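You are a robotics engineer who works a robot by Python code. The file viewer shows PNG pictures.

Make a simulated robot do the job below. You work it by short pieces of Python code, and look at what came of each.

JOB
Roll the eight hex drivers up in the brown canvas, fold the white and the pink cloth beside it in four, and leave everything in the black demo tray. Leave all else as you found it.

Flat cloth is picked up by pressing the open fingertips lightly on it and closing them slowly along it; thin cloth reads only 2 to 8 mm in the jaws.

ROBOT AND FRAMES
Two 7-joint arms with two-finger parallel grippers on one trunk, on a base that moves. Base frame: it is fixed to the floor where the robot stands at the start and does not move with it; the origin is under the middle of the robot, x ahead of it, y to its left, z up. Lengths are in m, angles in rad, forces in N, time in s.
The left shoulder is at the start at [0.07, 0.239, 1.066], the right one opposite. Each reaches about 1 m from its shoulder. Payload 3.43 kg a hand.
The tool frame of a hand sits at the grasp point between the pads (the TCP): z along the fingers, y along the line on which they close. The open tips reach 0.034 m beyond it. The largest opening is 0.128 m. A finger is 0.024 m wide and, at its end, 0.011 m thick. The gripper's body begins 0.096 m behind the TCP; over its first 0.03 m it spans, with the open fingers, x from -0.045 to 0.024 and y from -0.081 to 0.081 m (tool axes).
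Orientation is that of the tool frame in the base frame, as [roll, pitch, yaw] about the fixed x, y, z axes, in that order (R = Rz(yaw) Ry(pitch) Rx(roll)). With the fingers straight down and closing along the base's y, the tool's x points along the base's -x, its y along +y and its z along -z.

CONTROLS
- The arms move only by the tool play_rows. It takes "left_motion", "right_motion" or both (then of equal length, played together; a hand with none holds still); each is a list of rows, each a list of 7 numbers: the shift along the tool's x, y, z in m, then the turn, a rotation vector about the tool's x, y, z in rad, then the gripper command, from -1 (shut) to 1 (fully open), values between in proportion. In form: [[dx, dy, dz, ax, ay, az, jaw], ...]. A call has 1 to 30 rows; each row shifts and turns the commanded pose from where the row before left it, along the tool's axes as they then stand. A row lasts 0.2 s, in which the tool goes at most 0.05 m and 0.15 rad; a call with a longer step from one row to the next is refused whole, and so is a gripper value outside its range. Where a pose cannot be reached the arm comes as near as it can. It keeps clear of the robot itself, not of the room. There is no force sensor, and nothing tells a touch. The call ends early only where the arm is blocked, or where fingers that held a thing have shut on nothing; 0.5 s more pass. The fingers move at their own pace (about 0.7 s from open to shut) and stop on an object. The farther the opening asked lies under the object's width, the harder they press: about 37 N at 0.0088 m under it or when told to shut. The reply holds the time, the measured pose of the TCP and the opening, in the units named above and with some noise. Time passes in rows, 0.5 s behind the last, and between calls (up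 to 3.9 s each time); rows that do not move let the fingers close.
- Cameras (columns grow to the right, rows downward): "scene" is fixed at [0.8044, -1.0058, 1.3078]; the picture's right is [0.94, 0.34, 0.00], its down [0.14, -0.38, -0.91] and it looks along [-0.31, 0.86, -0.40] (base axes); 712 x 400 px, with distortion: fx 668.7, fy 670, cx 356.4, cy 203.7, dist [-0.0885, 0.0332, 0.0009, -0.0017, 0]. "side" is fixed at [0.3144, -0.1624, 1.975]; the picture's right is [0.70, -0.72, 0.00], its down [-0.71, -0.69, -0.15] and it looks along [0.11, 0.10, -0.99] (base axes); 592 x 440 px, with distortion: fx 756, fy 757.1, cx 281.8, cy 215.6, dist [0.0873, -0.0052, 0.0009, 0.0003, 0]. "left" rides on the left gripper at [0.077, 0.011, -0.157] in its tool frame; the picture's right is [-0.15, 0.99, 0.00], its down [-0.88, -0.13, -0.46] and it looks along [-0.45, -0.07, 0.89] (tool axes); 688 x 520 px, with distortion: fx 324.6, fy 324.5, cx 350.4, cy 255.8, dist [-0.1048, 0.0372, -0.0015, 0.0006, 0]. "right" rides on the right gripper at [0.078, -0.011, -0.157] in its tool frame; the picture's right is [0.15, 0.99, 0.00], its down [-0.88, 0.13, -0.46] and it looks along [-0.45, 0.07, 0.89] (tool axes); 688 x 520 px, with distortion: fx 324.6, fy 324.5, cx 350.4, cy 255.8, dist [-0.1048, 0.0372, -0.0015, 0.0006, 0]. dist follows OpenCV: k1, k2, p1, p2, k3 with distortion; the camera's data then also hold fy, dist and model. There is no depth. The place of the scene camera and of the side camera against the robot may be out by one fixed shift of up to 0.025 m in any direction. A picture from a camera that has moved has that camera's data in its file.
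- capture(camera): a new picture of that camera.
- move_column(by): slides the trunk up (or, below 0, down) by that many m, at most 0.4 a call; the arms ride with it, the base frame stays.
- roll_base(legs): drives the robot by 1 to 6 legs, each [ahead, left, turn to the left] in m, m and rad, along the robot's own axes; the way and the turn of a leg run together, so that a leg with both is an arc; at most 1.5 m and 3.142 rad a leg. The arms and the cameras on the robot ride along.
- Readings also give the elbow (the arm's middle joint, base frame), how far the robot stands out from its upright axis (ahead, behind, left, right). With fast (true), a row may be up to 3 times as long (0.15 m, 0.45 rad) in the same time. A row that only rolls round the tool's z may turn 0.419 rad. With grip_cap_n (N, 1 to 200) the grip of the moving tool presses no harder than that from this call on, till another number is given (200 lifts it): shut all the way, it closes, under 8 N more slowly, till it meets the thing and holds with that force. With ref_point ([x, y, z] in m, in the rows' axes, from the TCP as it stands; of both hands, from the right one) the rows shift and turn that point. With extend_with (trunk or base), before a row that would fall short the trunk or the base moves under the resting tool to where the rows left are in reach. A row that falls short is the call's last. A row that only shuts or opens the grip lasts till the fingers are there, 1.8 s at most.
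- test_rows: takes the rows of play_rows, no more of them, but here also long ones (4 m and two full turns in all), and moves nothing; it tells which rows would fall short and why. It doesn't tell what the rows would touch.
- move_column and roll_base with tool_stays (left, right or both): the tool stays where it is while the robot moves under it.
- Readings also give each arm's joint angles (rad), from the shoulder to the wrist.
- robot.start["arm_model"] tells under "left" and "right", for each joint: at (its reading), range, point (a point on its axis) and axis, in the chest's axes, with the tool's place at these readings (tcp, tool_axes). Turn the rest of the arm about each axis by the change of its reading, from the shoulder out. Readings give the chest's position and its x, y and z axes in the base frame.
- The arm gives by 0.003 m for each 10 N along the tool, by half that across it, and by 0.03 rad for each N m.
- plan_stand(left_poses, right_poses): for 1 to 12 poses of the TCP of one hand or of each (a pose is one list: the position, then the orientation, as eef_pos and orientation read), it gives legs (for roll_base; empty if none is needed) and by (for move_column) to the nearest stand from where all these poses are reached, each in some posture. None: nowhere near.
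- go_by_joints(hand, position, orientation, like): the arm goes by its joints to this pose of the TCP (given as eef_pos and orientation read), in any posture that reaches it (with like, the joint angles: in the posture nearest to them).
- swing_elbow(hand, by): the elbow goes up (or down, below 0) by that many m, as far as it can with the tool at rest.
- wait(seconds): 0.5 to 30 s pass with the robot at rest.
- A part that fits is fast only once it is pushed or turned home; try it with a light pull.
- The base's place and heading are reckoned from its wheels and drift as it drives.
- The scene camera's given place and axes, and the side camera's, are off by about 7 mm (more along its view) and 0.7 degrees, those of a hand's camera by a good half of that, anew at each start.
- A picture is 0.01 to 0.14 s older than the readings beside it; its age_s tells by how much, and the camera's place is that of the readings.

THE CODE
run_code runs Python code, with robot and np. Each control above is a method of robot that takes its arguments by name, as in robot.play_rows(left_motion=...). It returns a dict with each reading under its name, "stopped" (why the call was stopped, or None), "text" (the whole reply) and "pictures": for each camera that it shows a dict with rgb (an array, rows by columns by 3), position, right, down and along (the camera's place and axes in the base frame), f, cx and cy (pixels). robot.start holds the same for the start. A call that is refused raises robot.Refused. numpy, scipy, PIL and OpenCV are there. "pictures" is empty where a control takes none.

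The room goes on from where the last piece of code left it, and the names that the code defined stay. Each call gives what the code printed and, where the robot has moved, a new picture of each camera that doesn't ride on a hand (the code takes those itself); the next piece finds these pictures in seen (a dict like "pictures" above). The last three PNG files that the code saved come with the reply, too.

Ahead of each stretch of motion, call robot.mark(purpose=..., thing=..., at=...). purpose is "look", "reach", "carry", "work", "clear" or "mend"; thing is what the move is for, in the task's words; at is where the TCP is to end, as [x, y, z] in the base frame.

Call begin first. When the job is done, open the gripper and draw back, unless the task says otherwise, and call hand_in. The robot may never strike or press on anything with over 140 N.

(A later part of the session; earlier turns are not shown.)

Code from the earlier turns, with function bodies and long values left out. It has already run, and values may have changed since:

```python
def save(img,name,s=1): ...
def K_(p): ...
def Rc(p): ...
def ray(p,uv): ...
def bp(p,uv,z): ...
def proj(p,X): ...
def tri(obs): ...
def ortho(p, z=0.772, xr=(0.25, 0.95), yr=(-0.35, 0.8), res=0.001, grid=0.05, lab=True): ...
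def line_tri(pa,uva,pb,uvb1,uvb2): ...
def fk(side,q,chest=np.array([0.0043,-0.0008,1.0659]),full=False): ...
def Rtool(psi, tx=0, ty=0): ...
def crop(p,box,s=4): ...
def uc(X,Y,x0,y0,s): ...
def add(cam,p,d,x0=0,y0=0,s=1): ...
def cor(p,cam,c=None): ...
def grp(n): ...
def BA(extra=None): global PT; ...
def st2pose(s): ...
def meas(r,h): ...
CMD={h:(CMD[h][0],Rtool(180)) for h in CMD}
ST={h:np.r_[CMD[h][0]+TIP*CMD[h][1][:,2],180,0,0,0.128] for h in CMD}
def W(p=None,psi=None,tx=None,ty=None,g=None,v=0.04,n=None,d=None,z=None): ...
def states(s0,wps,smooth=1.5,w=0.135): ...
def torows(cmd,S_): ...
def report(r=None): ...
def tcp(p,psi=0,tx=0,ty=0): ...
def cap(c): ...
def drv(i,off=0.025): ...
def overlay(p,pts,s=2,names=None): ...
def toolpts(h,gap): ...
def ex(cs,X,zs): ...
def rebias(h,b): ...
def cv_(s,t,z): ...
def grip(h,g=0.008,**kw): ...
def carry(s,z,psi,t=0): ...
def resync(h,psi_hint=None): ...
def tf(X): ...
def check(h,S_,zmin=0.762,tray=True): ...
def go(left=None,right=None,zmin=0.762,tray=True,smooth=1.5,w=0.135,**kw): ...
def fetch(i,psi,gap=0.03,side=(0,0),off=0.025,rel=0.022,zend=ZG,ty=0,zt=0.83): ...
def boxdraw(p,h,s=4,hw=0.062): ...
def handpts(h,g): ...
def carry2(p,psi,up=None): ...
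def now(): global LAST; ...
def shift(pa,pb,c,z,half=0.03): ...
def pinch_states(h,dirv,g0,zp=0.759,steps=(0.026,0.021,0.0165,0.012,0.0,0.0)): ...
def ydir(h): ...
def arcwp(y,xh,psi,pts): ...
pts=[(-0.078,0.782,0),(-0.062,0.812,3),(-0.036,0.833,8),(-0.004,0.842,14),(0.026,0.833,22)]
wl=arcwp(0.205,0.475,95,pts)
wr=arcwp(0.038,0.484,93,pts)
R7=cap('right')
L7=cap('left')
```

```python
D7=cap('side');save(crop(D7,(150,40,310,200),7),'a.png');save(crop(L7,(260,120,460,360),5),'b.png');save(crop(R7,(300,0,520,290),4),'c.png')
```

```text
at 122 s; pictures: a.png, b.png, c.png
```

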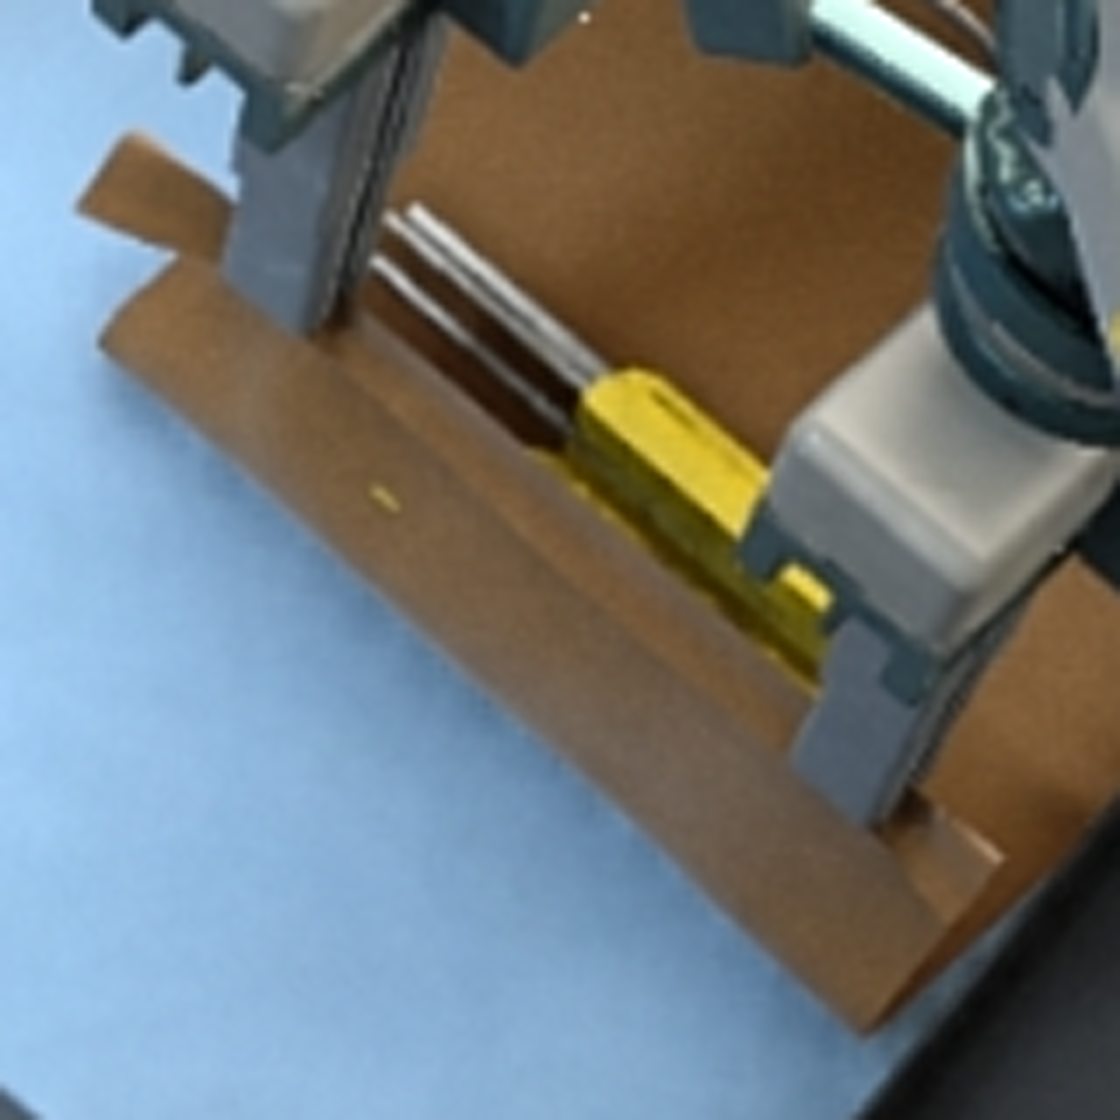

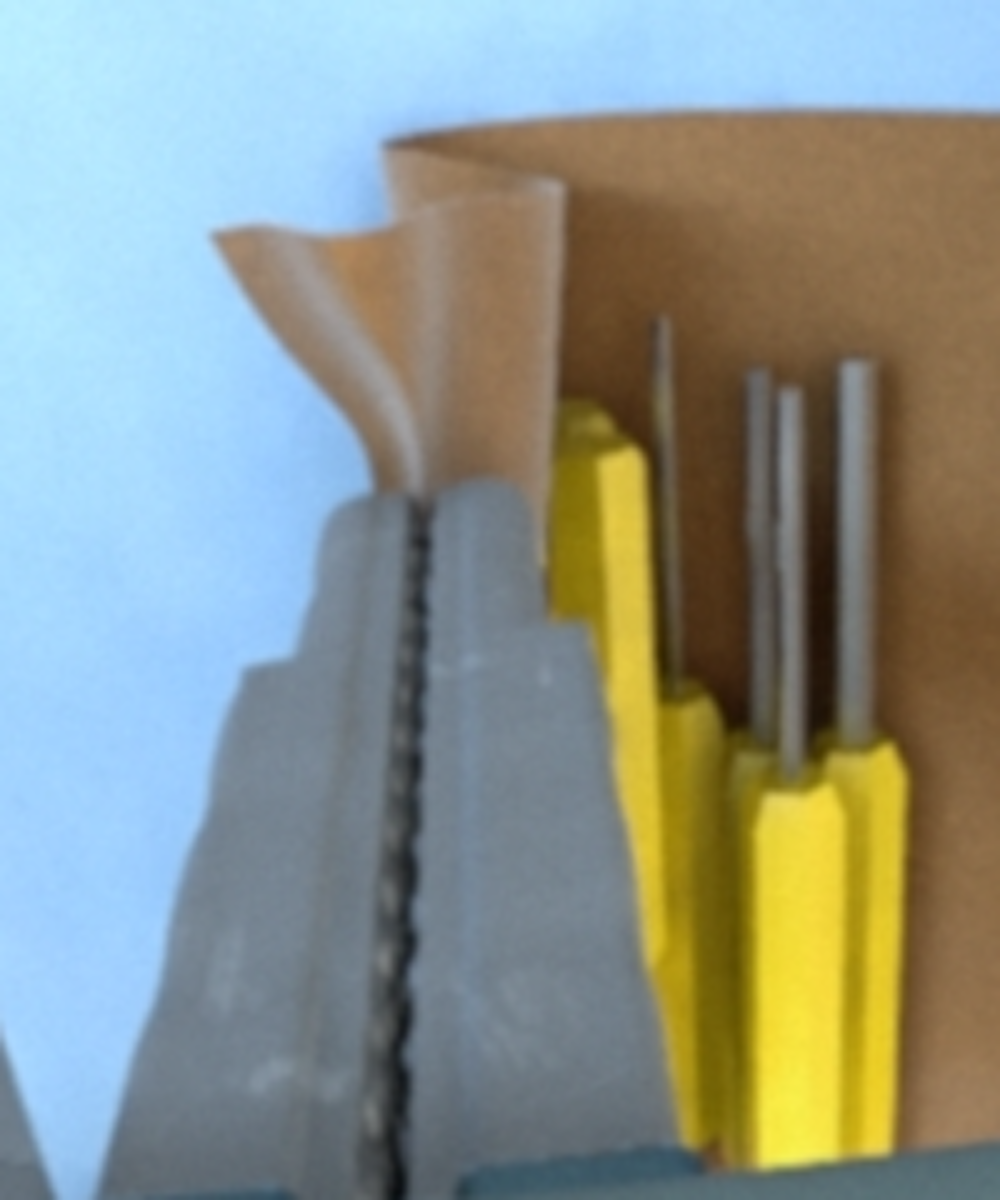

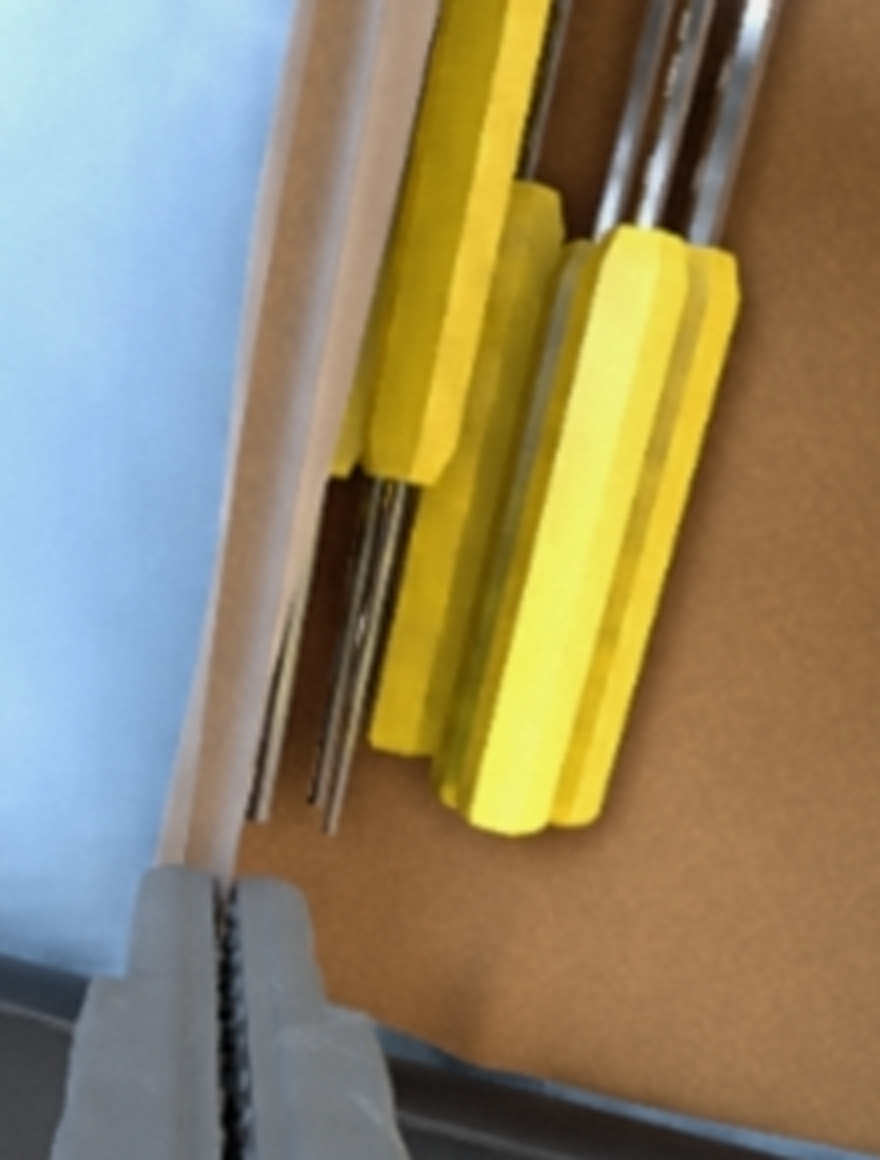

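```python
wl=[W([0.530,0.206,0.818],ty=26,v=0.02),W([0.550,0.207,0.798],ty=29,v=0.02),W([0.557,0.207,0.786],ty=30,v=0.015)]
wr=[W([0.532,0.039,0.818],ty=26,v=0.02),W([0.547,0.040,0.803],ty=29,v=0.02),W([0.553,0.040,0.795],ty=30,v=0.012)]
go(left=wl,right=wr,test=True)
go(left=wl,right=wr)
def look(boxS=(330,140,490,250)):
    global R7,L7,D7,S7
    R7=cap('right');L7=cap('left');D7=cap('side');S7=cap('scene')
    save(np.hstack([R7['rgb'][:400],L7['rgb'][:400]]),'a.png',1.35)
    a=crop(S7,boxS,6); b=ortho(D7,z=0.775,xr=(0.40,0.73),yr=(-0.03,0.31),res=0.0005,grid=0.02)
    H=max(a.shape[0],b.shape[0]); pad=lambda m:np.pad(m,((0,H-m.shape[0]),(0,0),(0,0)))
    save(np.hstack([pad(a),pad(b)]),'b.png')
look()
```

```text
6 rows: every row is in reach
6 rows
left tip [0.5573 0.2075 0.7851] err mm [ 0.3  0.5 -0.8] rot mrad [ 0. -0.  3.] gap 0.0017 q [1.567, 0.133, -1.712, 0.892, 2.016, -1.834, -0.702]
right tip [0.5531 0.0403 0.7952] err mm [0.1 0.3 0.2] rot mrad [-0.  1. -2.] gap 0.002 q [1.583, 0.25, -1.702, 1.004, -1.131, 1.847, -0.836]
t 124.1 chest [-0.0723, 0.1466, 1.064] stopped None
at 124 s; pictures: scene, side, a.png, b.png
```

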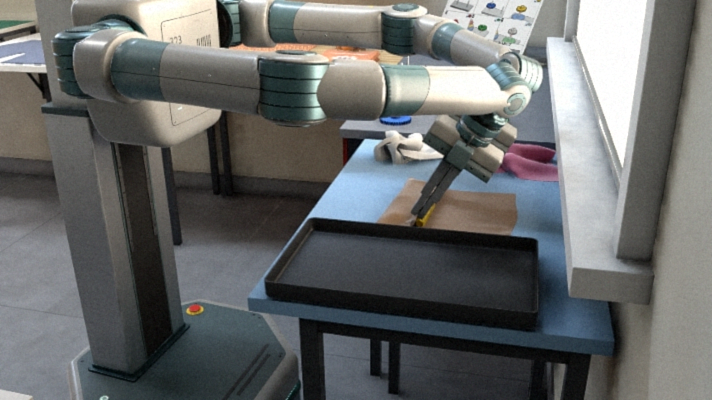

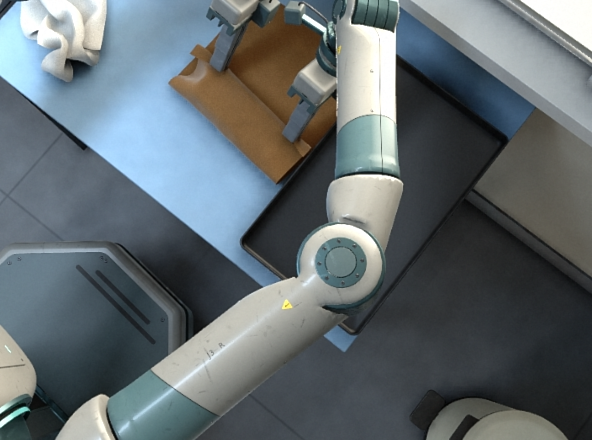

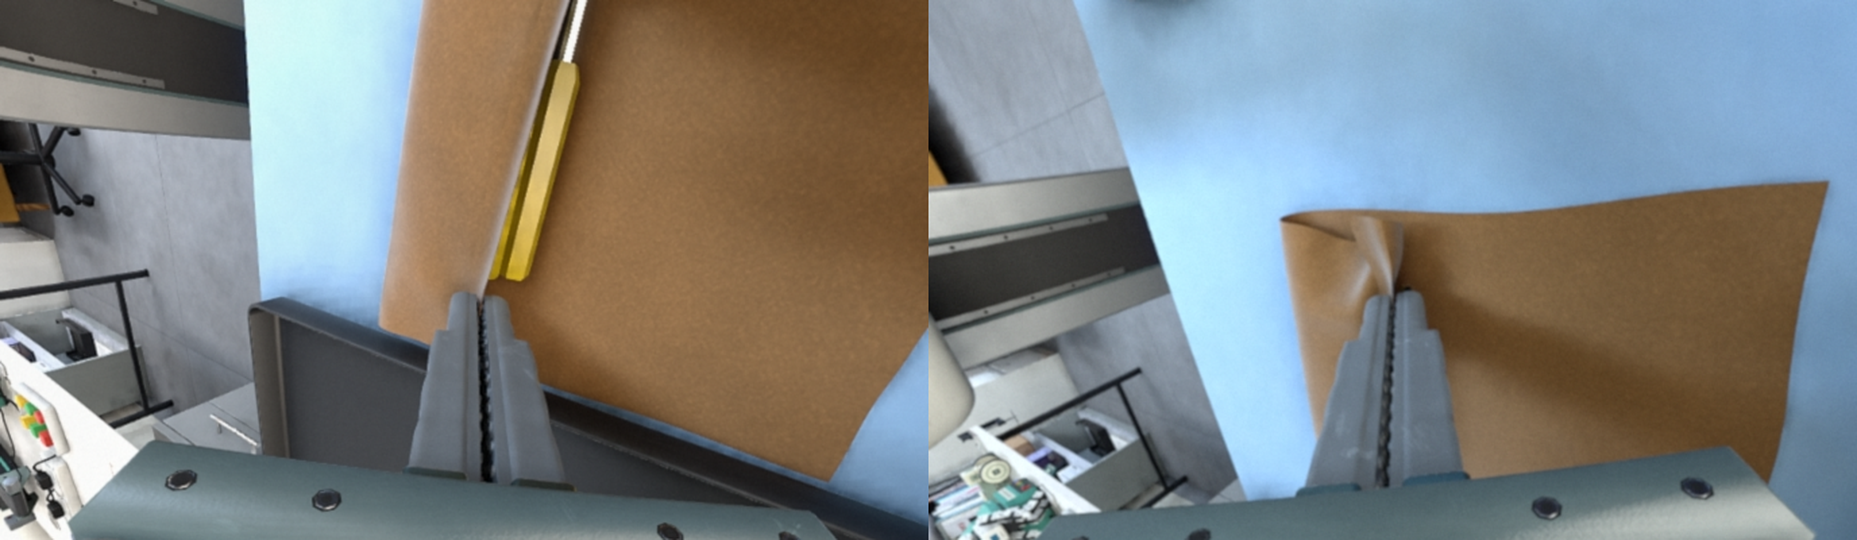

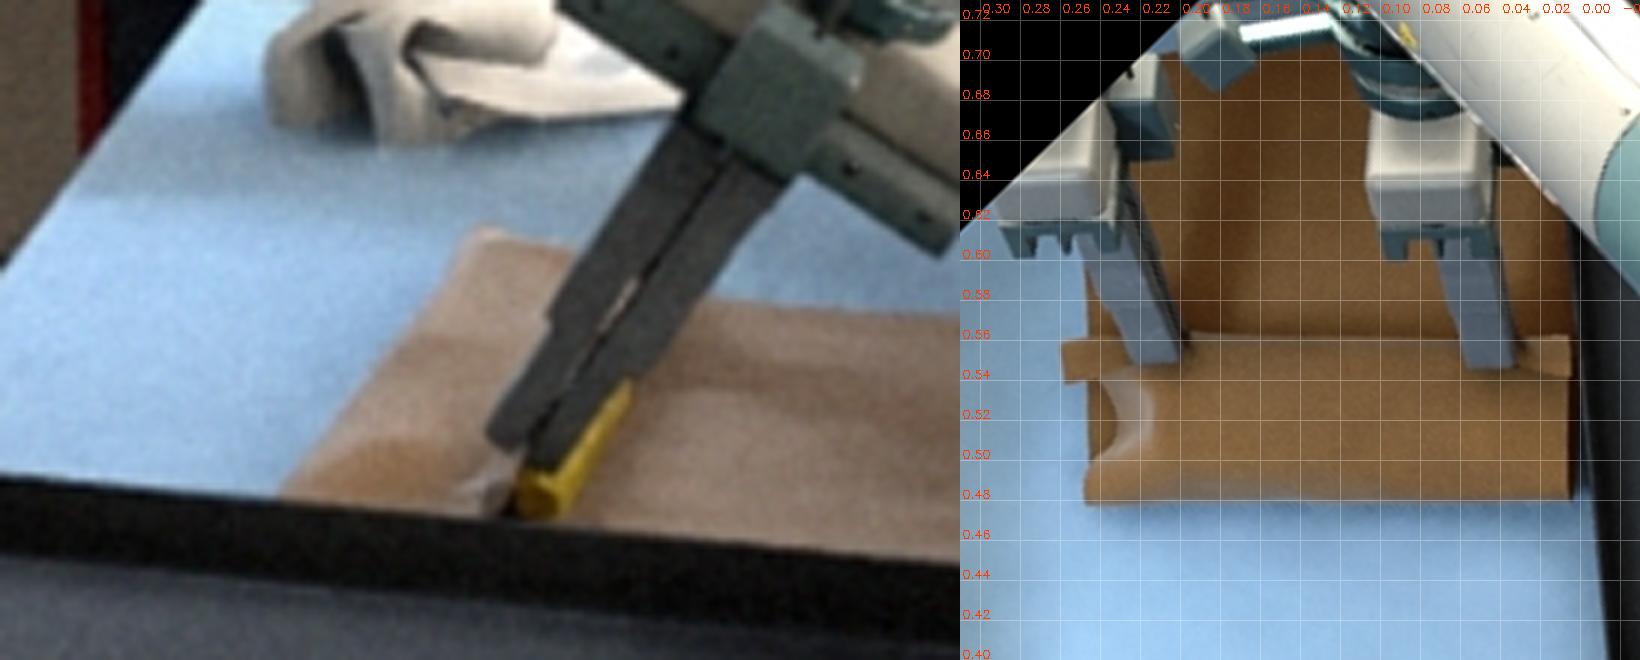

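```python
save(crop(R7,(270,0,470,270),4),'a.png');save(crop(L7,(240,130,420,300),5),'b.png')
print(tri([(R7,(519/1.35,277/1.35)),(S7,uc(540,497,330,140,6))]))
print(bp(R7,(519/1.35,277/1.35),0.769),bp(R7,(569/1.35,63/1.35),0.769))
```

```text
(array([0.555 , 0.058 , 0.7679]), [array([-2.7, -0.5]), array([0.9, 0.4])])
[0.5575 0.0586 0.769 ] [0.5558 0.1533 0.769 ]
at 124 s; pictures: a.png, b.png
```

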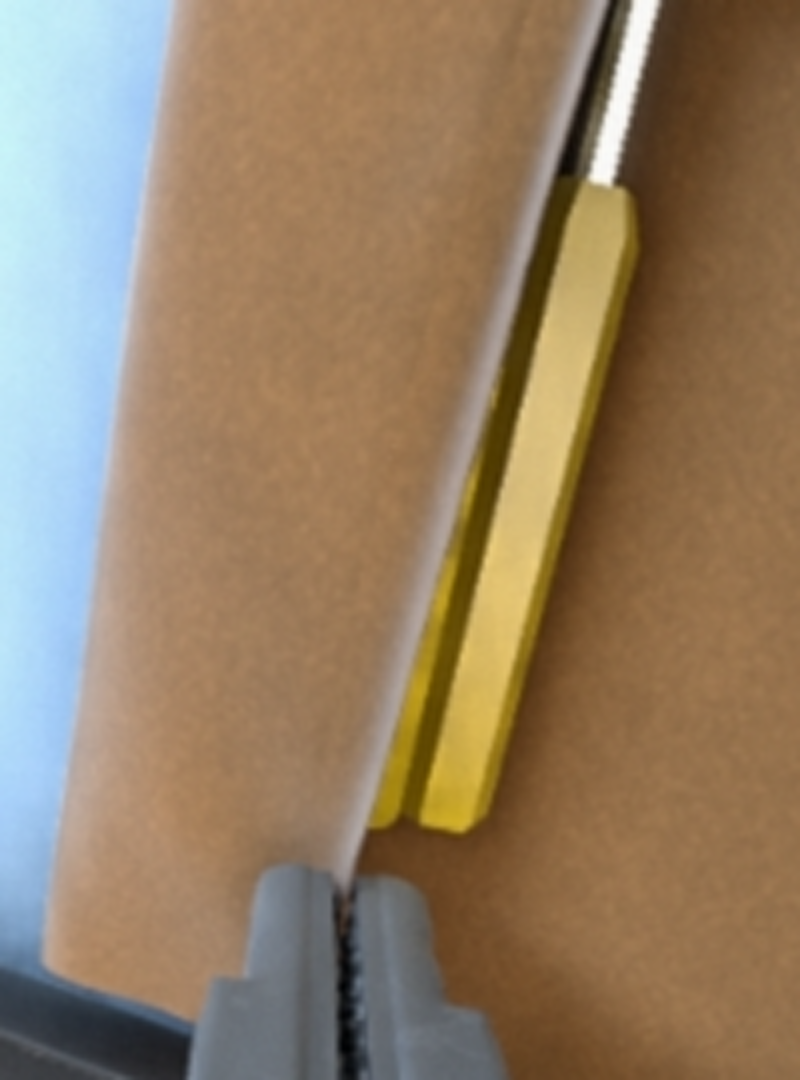

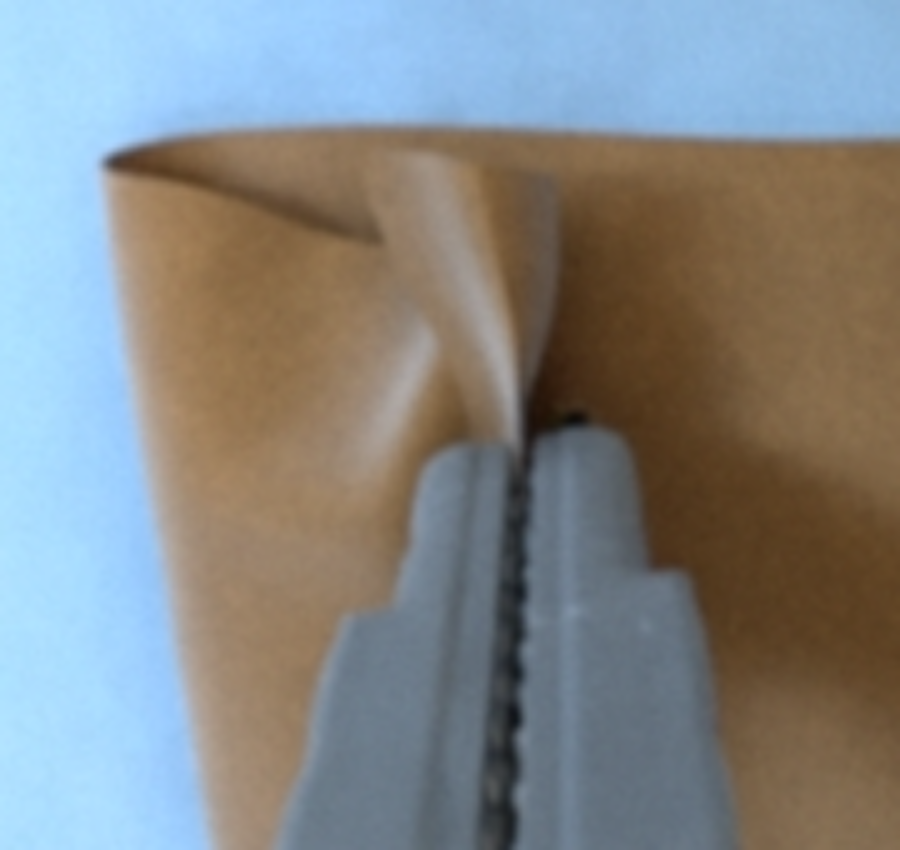

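```python
wl=[W([0.560,0.207,0.806],ty=26,v=0.01),W([0.570,0.208,0.818],ty=22,v=0.008)]
wr=[W([0.558,0.040,0.810],ty=26,v=0.01),W([0.568,0.041,0.820],ty=22,v=0.008)]
go(left=wl,right=wr)
look()
```

```text
6 rows
left tip [0.5703 0.2079 0.817 ] err mm [ 0.6  0.  -1.1] rot mrad [-0.  7.  3.] gap 0.0017 q [1.653, 0.185, -1.726, 1.031, 1.998, -1.751, -0.635]
right tip [0.5681 0.0408 0.8198] err mm [ 0.1 -0.4 -0.2] rot mrad [ 4. -1. -1.] gap 0.002 q [1.653, 0.297, -1.705, 1.127, -1.169, 1.758, -0.78]
t 125.9 chest [-0.0723, 0.1465, 1.0625] stopped None
at 126 s; pictures: scene, side, a.png, b.png
```

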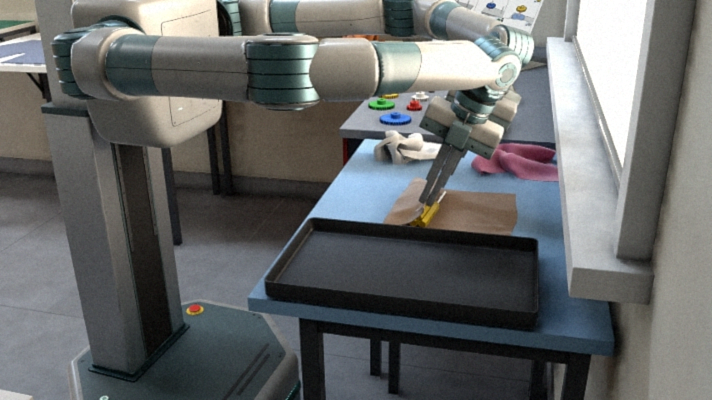

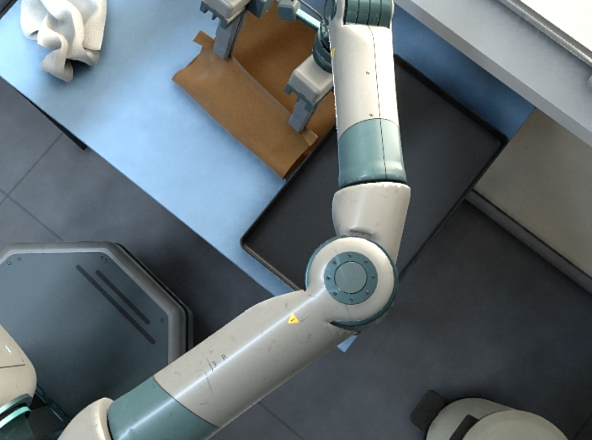

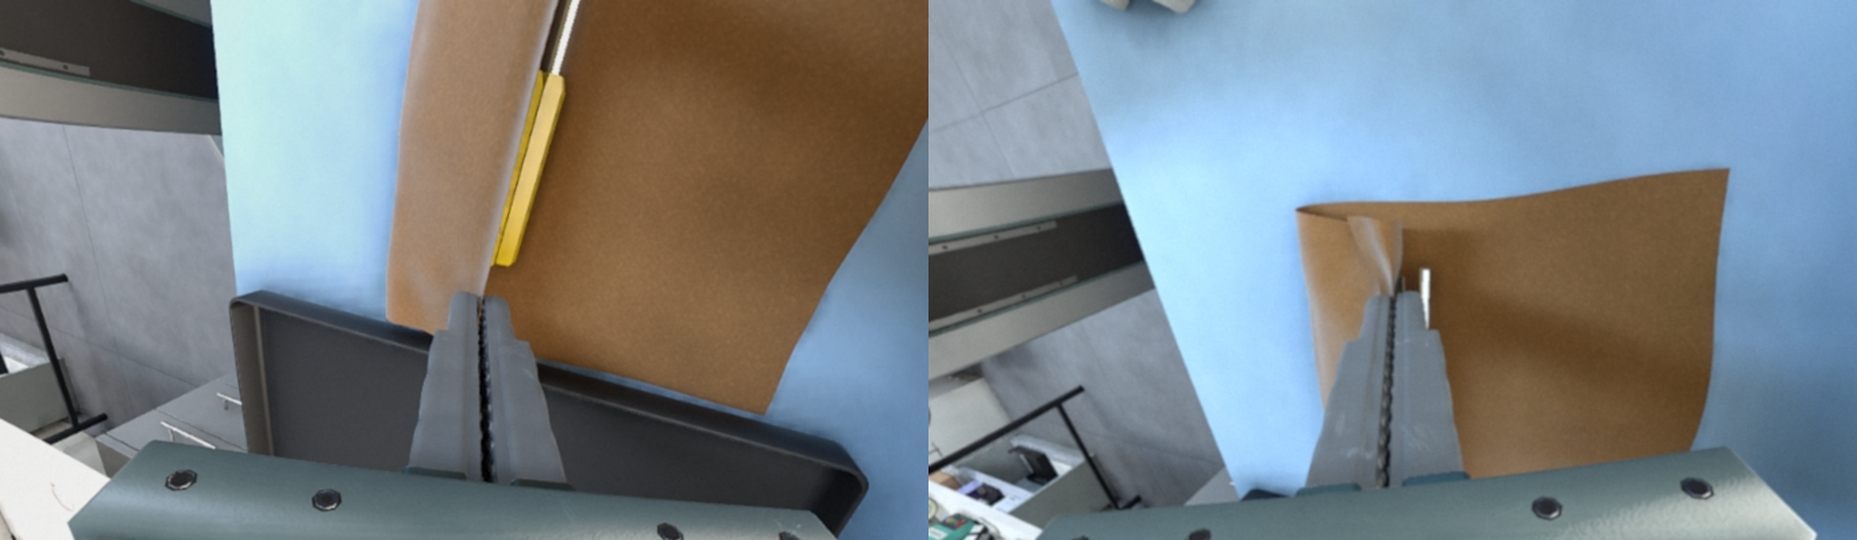

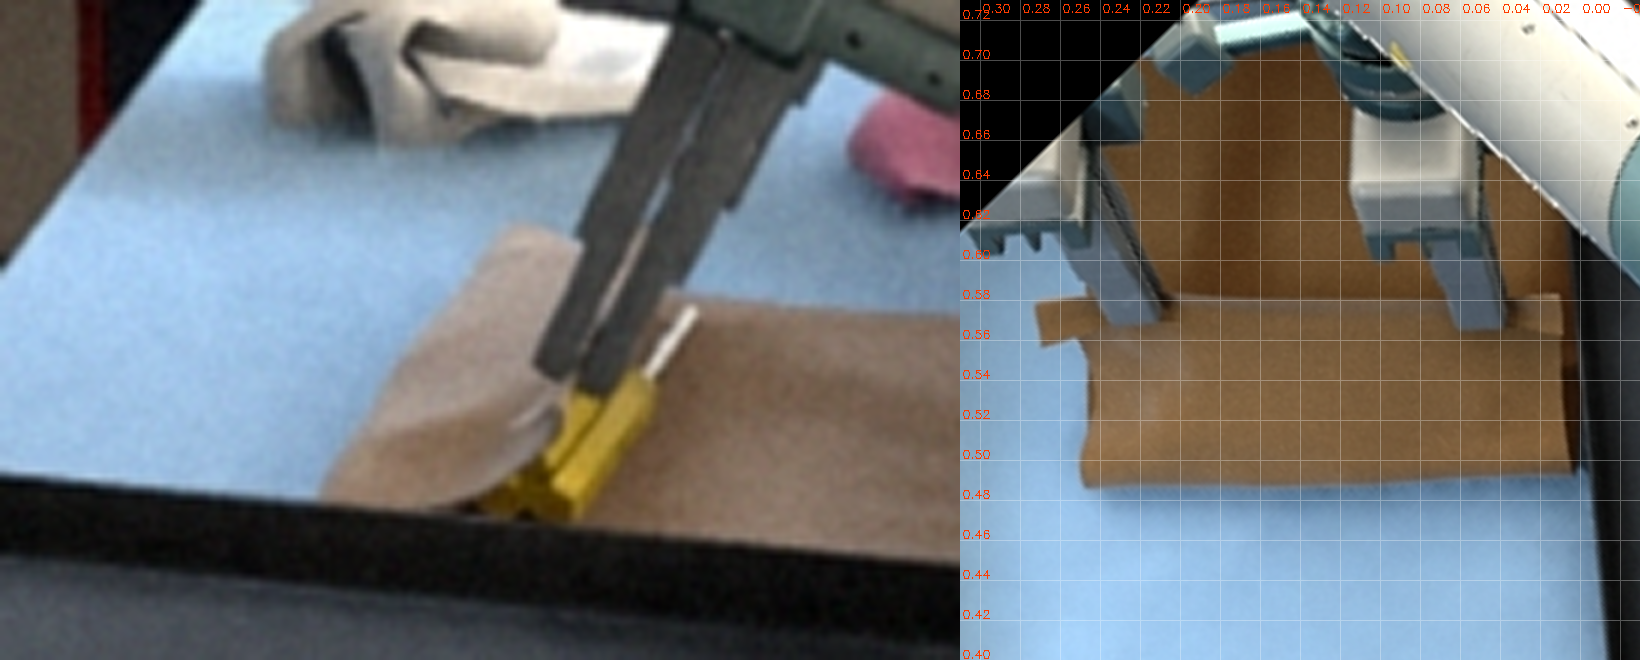

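```python
print(bp(R7,(505/1.35,262/1.35),0.769),bp(R7,(557/1.35,76/1.35),0.769),bp(L7,((1425-929)/1.35,270/1.35),0.769))
save(crop(S7,(385,180,455,235),14),'a.png');save(crop(R7,(270,0,470,270),4),'b.png')
```

```text
[0.5606 0.0574 0.769 ] [0.5643 0.152  0.769 ] [0.5661 0.2158 0.769 ]
at 126 s; pictures: a.png, b.png
```

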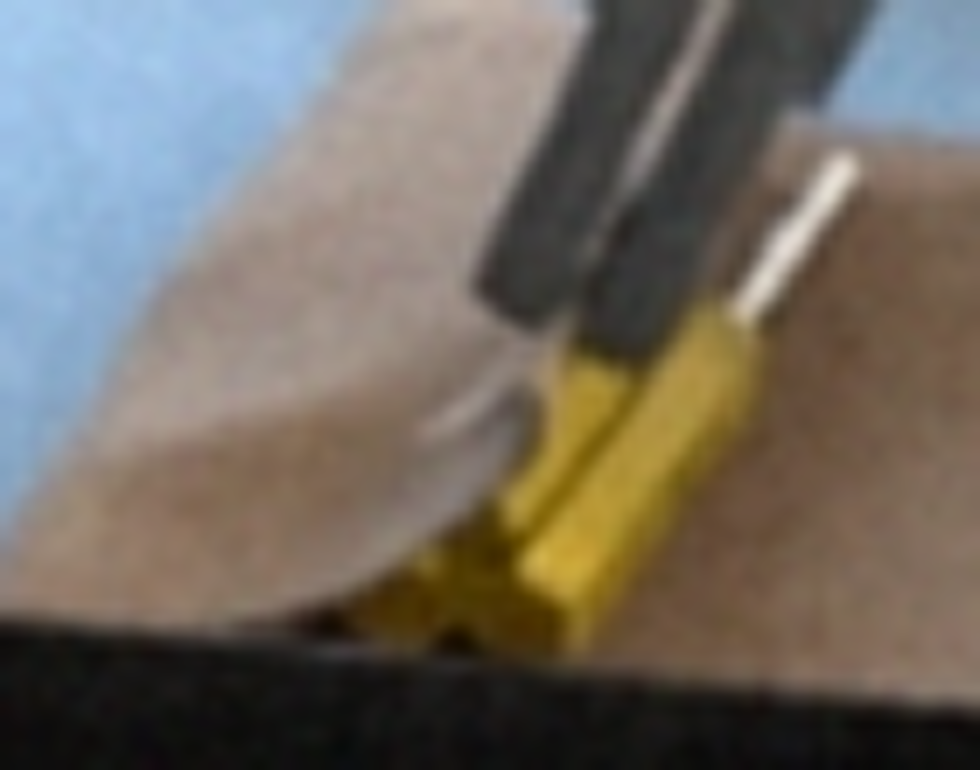

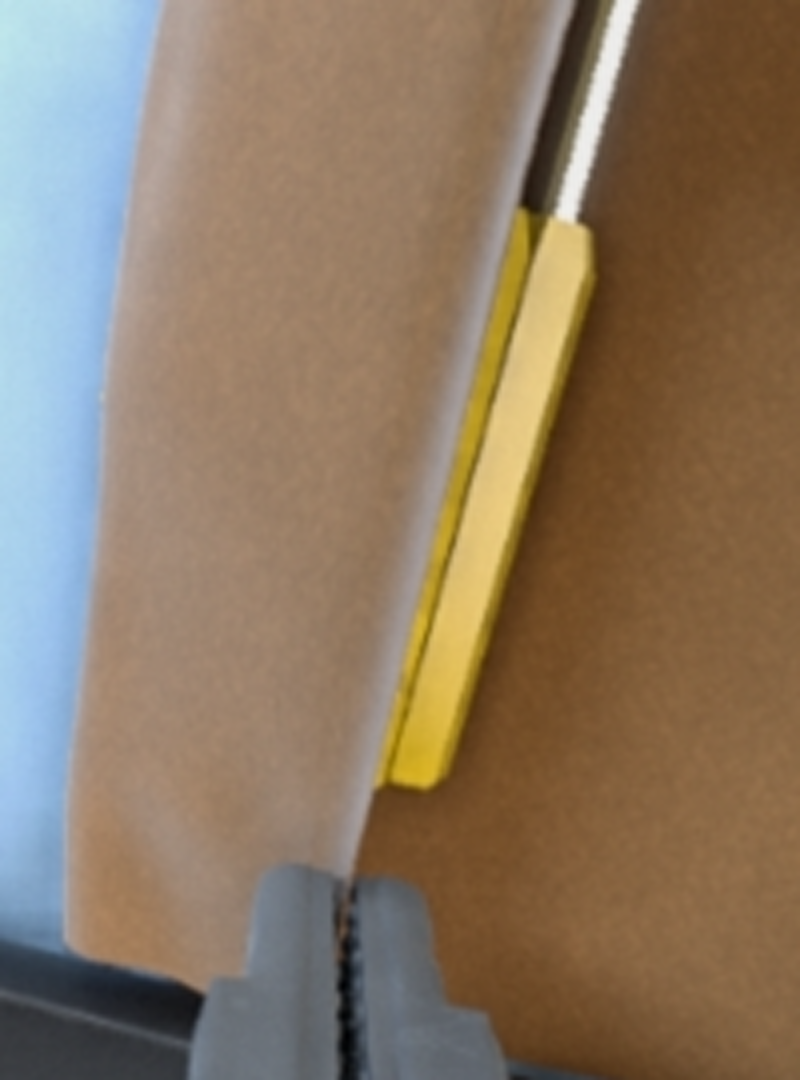

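```python
go(left=[W([0.575,0.208,0.80],v=0.015),W([0.576,0.208,0.782],v=0.012)],right=[W([0.573,0.040,0.80],v=0.015),W([0.574,0.040,0.783],v=0.012)])
robot.mark(purpose='clear',thing='flap of the canvas',at=tcp([0.60,0.04,0.81]))
go(left=[W(g=0.016,n=2)],right=[W(g=0.016,n=2)],smooth=0,quiet=True)
go(left=[W([0.604,0.208,0.776],ty=16,v=0.01),W([0.612,0.215,0.81],ty=8,v=0.02)],right=[W([0.602,0.042,0.777],ty=16,v=0.01),W([0.61,0.047,0.81],ty=8,v=0.02)])
look()
```

```text
5 rows
left tip [0.5769 0.2078 0.7815] err mm [ 1.  -0.1 -0.5] rot mrad [-2.  1.  3.] gap 0.0017 q [1.6, 0.171, -1.73, 0.993, 1.957, -1.719, -0.665]
right tip [0.5739 0.04   0.7826] err mm [-0.1 -0.2 -0.4] rot mrad [ 4.  0. -3.] gap 0.002 q [1.602, 0.283, -1.719, 1.091, -1.203, 1.721, -0.813]
t 127.3 chest [-0.0722, 0.1465, 1.0625] stopped None
6 rows
left tip [0.6126 0.2159 0.8097] err mm [ 0.7  0.8 -0.3] rot mrad [4. 1. 3.] gap 0.0165 q [1.677, 0.244, -1.738, 1.171, 1.827, -1.567, -0.578]
right tip [0.6095 0.046  0.8101] err mm [-0.5 -1.1  0.1] rot mrad [ 3. -2.  0.] gap 0.0162 q [1.67, 0.328, -1.717, 1.241, -1.337, 1.574, -0.724]
t 134.8 chest [-0.0723, 0.1466, 1.066] stopped None
at 135 s; pictures: scene, side, a.png, b.png
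```

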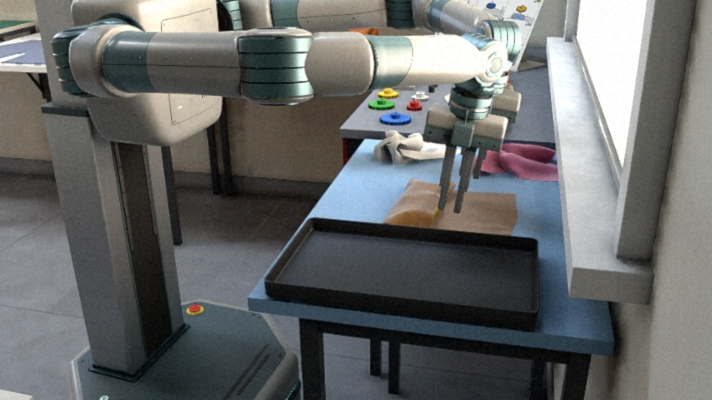

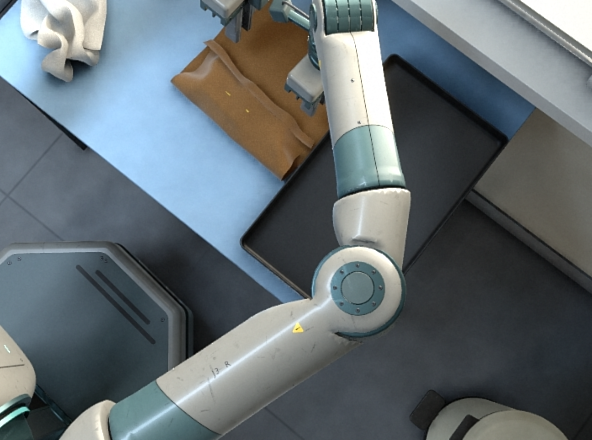

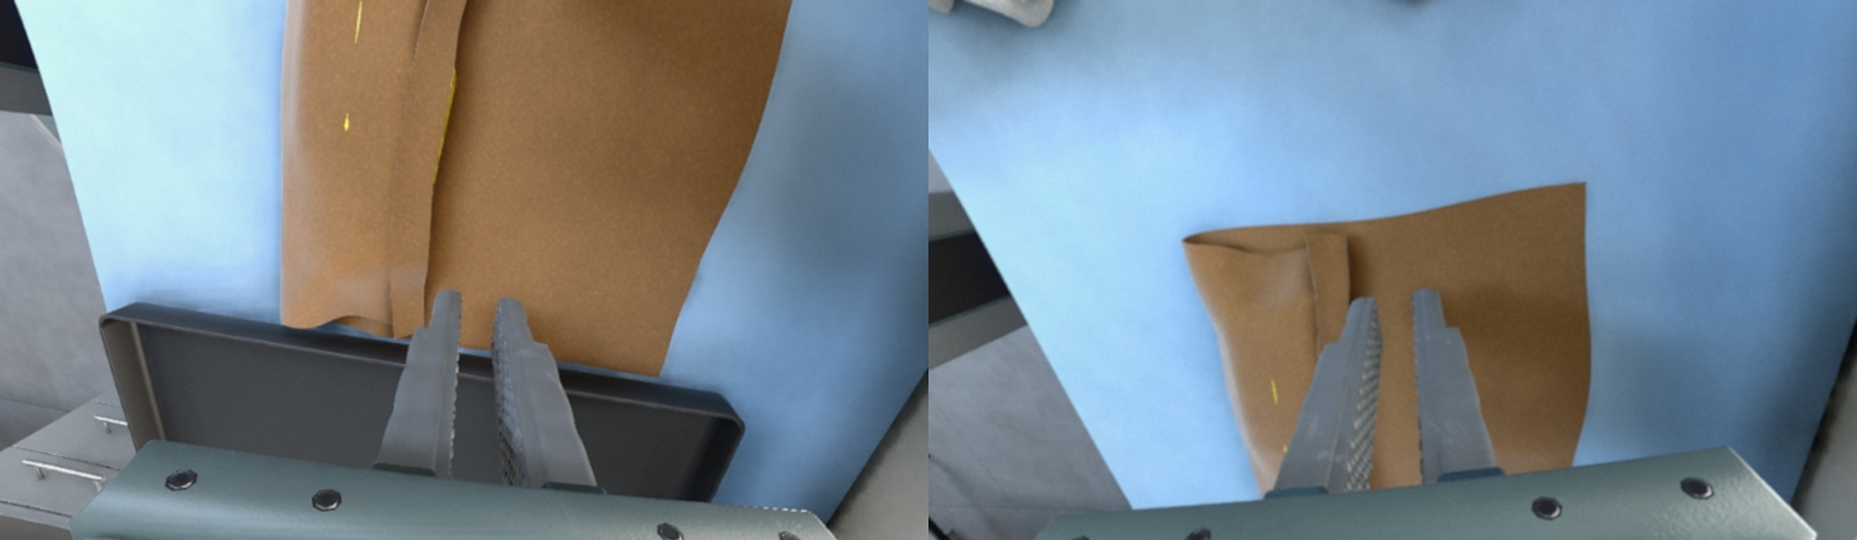

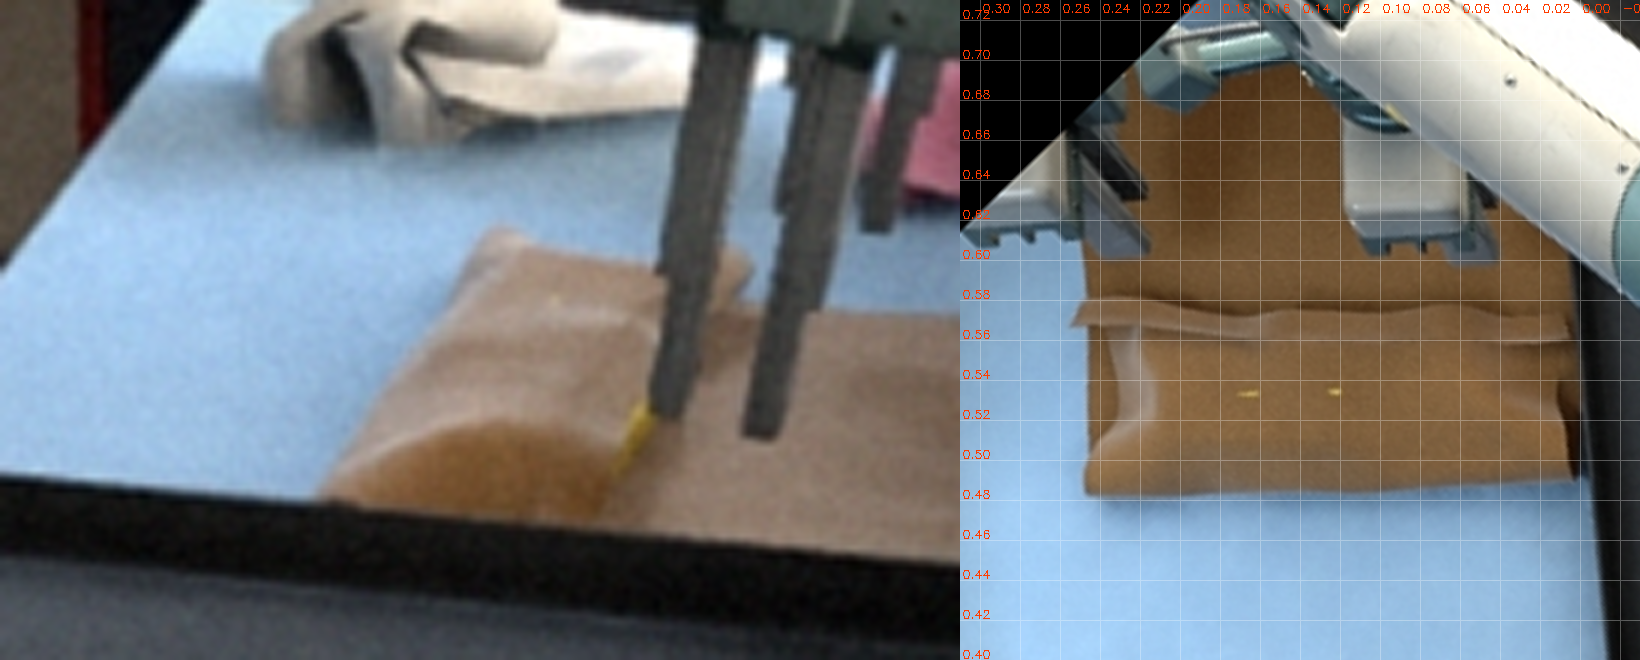

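```python
robot.mark(purpose='reach',thing='drivers under the flap',at=tcp([0.531,0.13,0.7635]))
wr=[W([0.56,0.10,0.822],psi=92,ty=0,g=0.09),W([0.531,0.130,0.812],g=0.106,v=0.025),W(z=0.785,v=0.02),W(z=0.7635,v=0.01)]
wl=[W([0.61,0.31,0.85],ty=0)]
go(left=wl,right=wr,test=True);go(left=wl,right=wr)
look()
```

```text
9 rows: every row is in reach
9 rows
left tip [0.6099 0.3107 0.8496] err mm [-0.1  0.6 -0.4] rot mrad [ 2. -1.  4.] gap 0.0165 q [1.778, 0.487, -1.761, 1.443, 1.758, -1.503, -0.55]
right tip [0.5309 0.1295 0.7635] err mm [ 0.  -0.4  0. ] rot mrad [-2.  2.  3.] gap 0.1053 q [1.649, 0.293, -1.759, 1.621, -1.506, 1.401, -0.29]
t 137.7 chest [-0.0727, 0.1473, 1.0639] stopped None
at 138 s; pictures: scene, side, a.png, b.png
```

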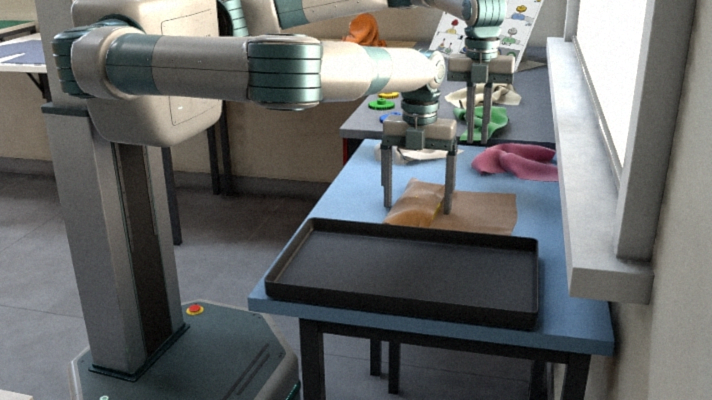

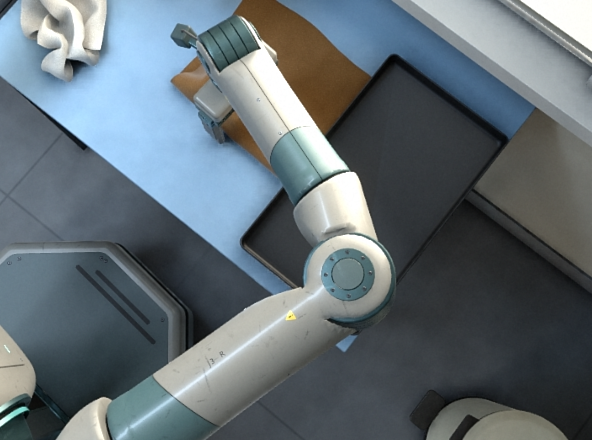

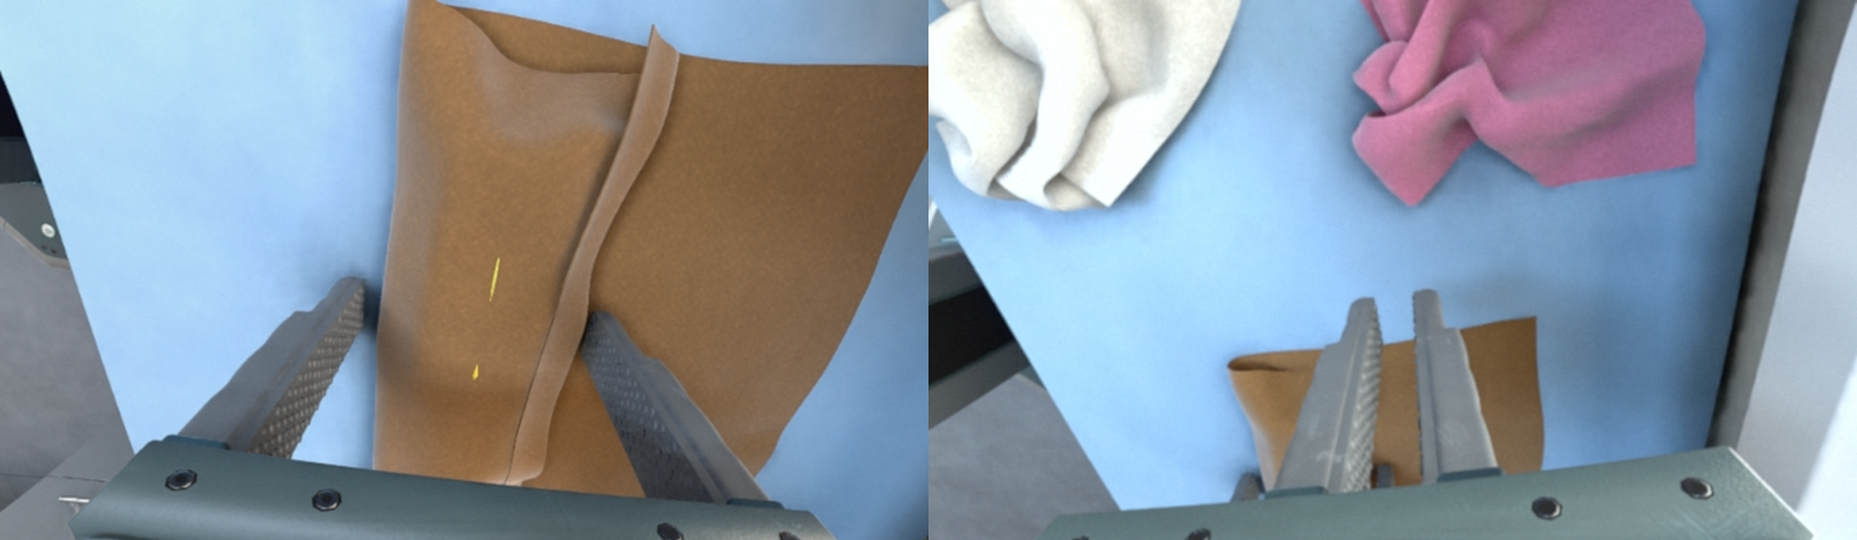

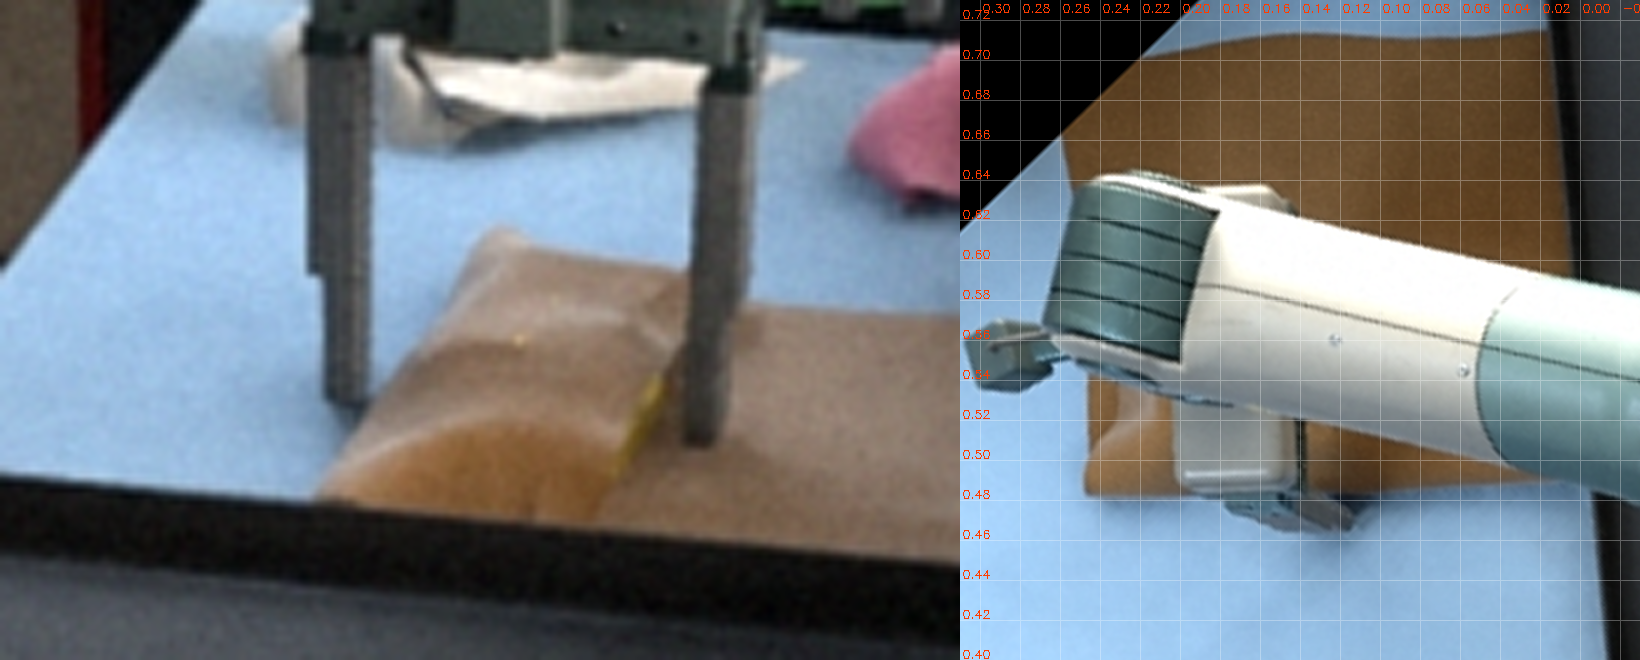

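```python
robot.mark(purpose='work',thing='drivers under the flap',at=tcp([0.515,0.13,0.7635]))
s0=ST['right'].copy(); out=[]
gs=[0.098,0.09,0.085,0.08,0.075,0.07,0.066,0.062,0.058,0.058]
for i,g_ in enumerate(gs):
    s=s0.copy(); s[6]=g_; gl=(gs[i-1]+g_)/2 if i else g_
    s[:3]-=ydir('right')*max(0,0.09-gl)/2; out.append(s)
go(right=np.array(out))
look()
```

```text
10 rows
left tip [0.61   0.3107 0.8496] err mm [ 0.   0.6 -0.4] rot mrad [ 2. -1.  4.] gap 0.0165 q [1.778, 0.487, -1.759, 1.443, 1.758, -1.503, -0.55]
right tip [0.5143 0.1288 0.7632] err mm [-0.8 -0.7 -0.3] rot mrad [ 3. -1.  1.] gap 0.0584 q [1.651, 0.311, -1.759, 1.688, -1.518, 1.395, -0.239]
t 140.3 chest [-0.0727, 0.1473, 1.0639] stopped None
at 140 s; pictures: scene, side, a.png, b.png
```

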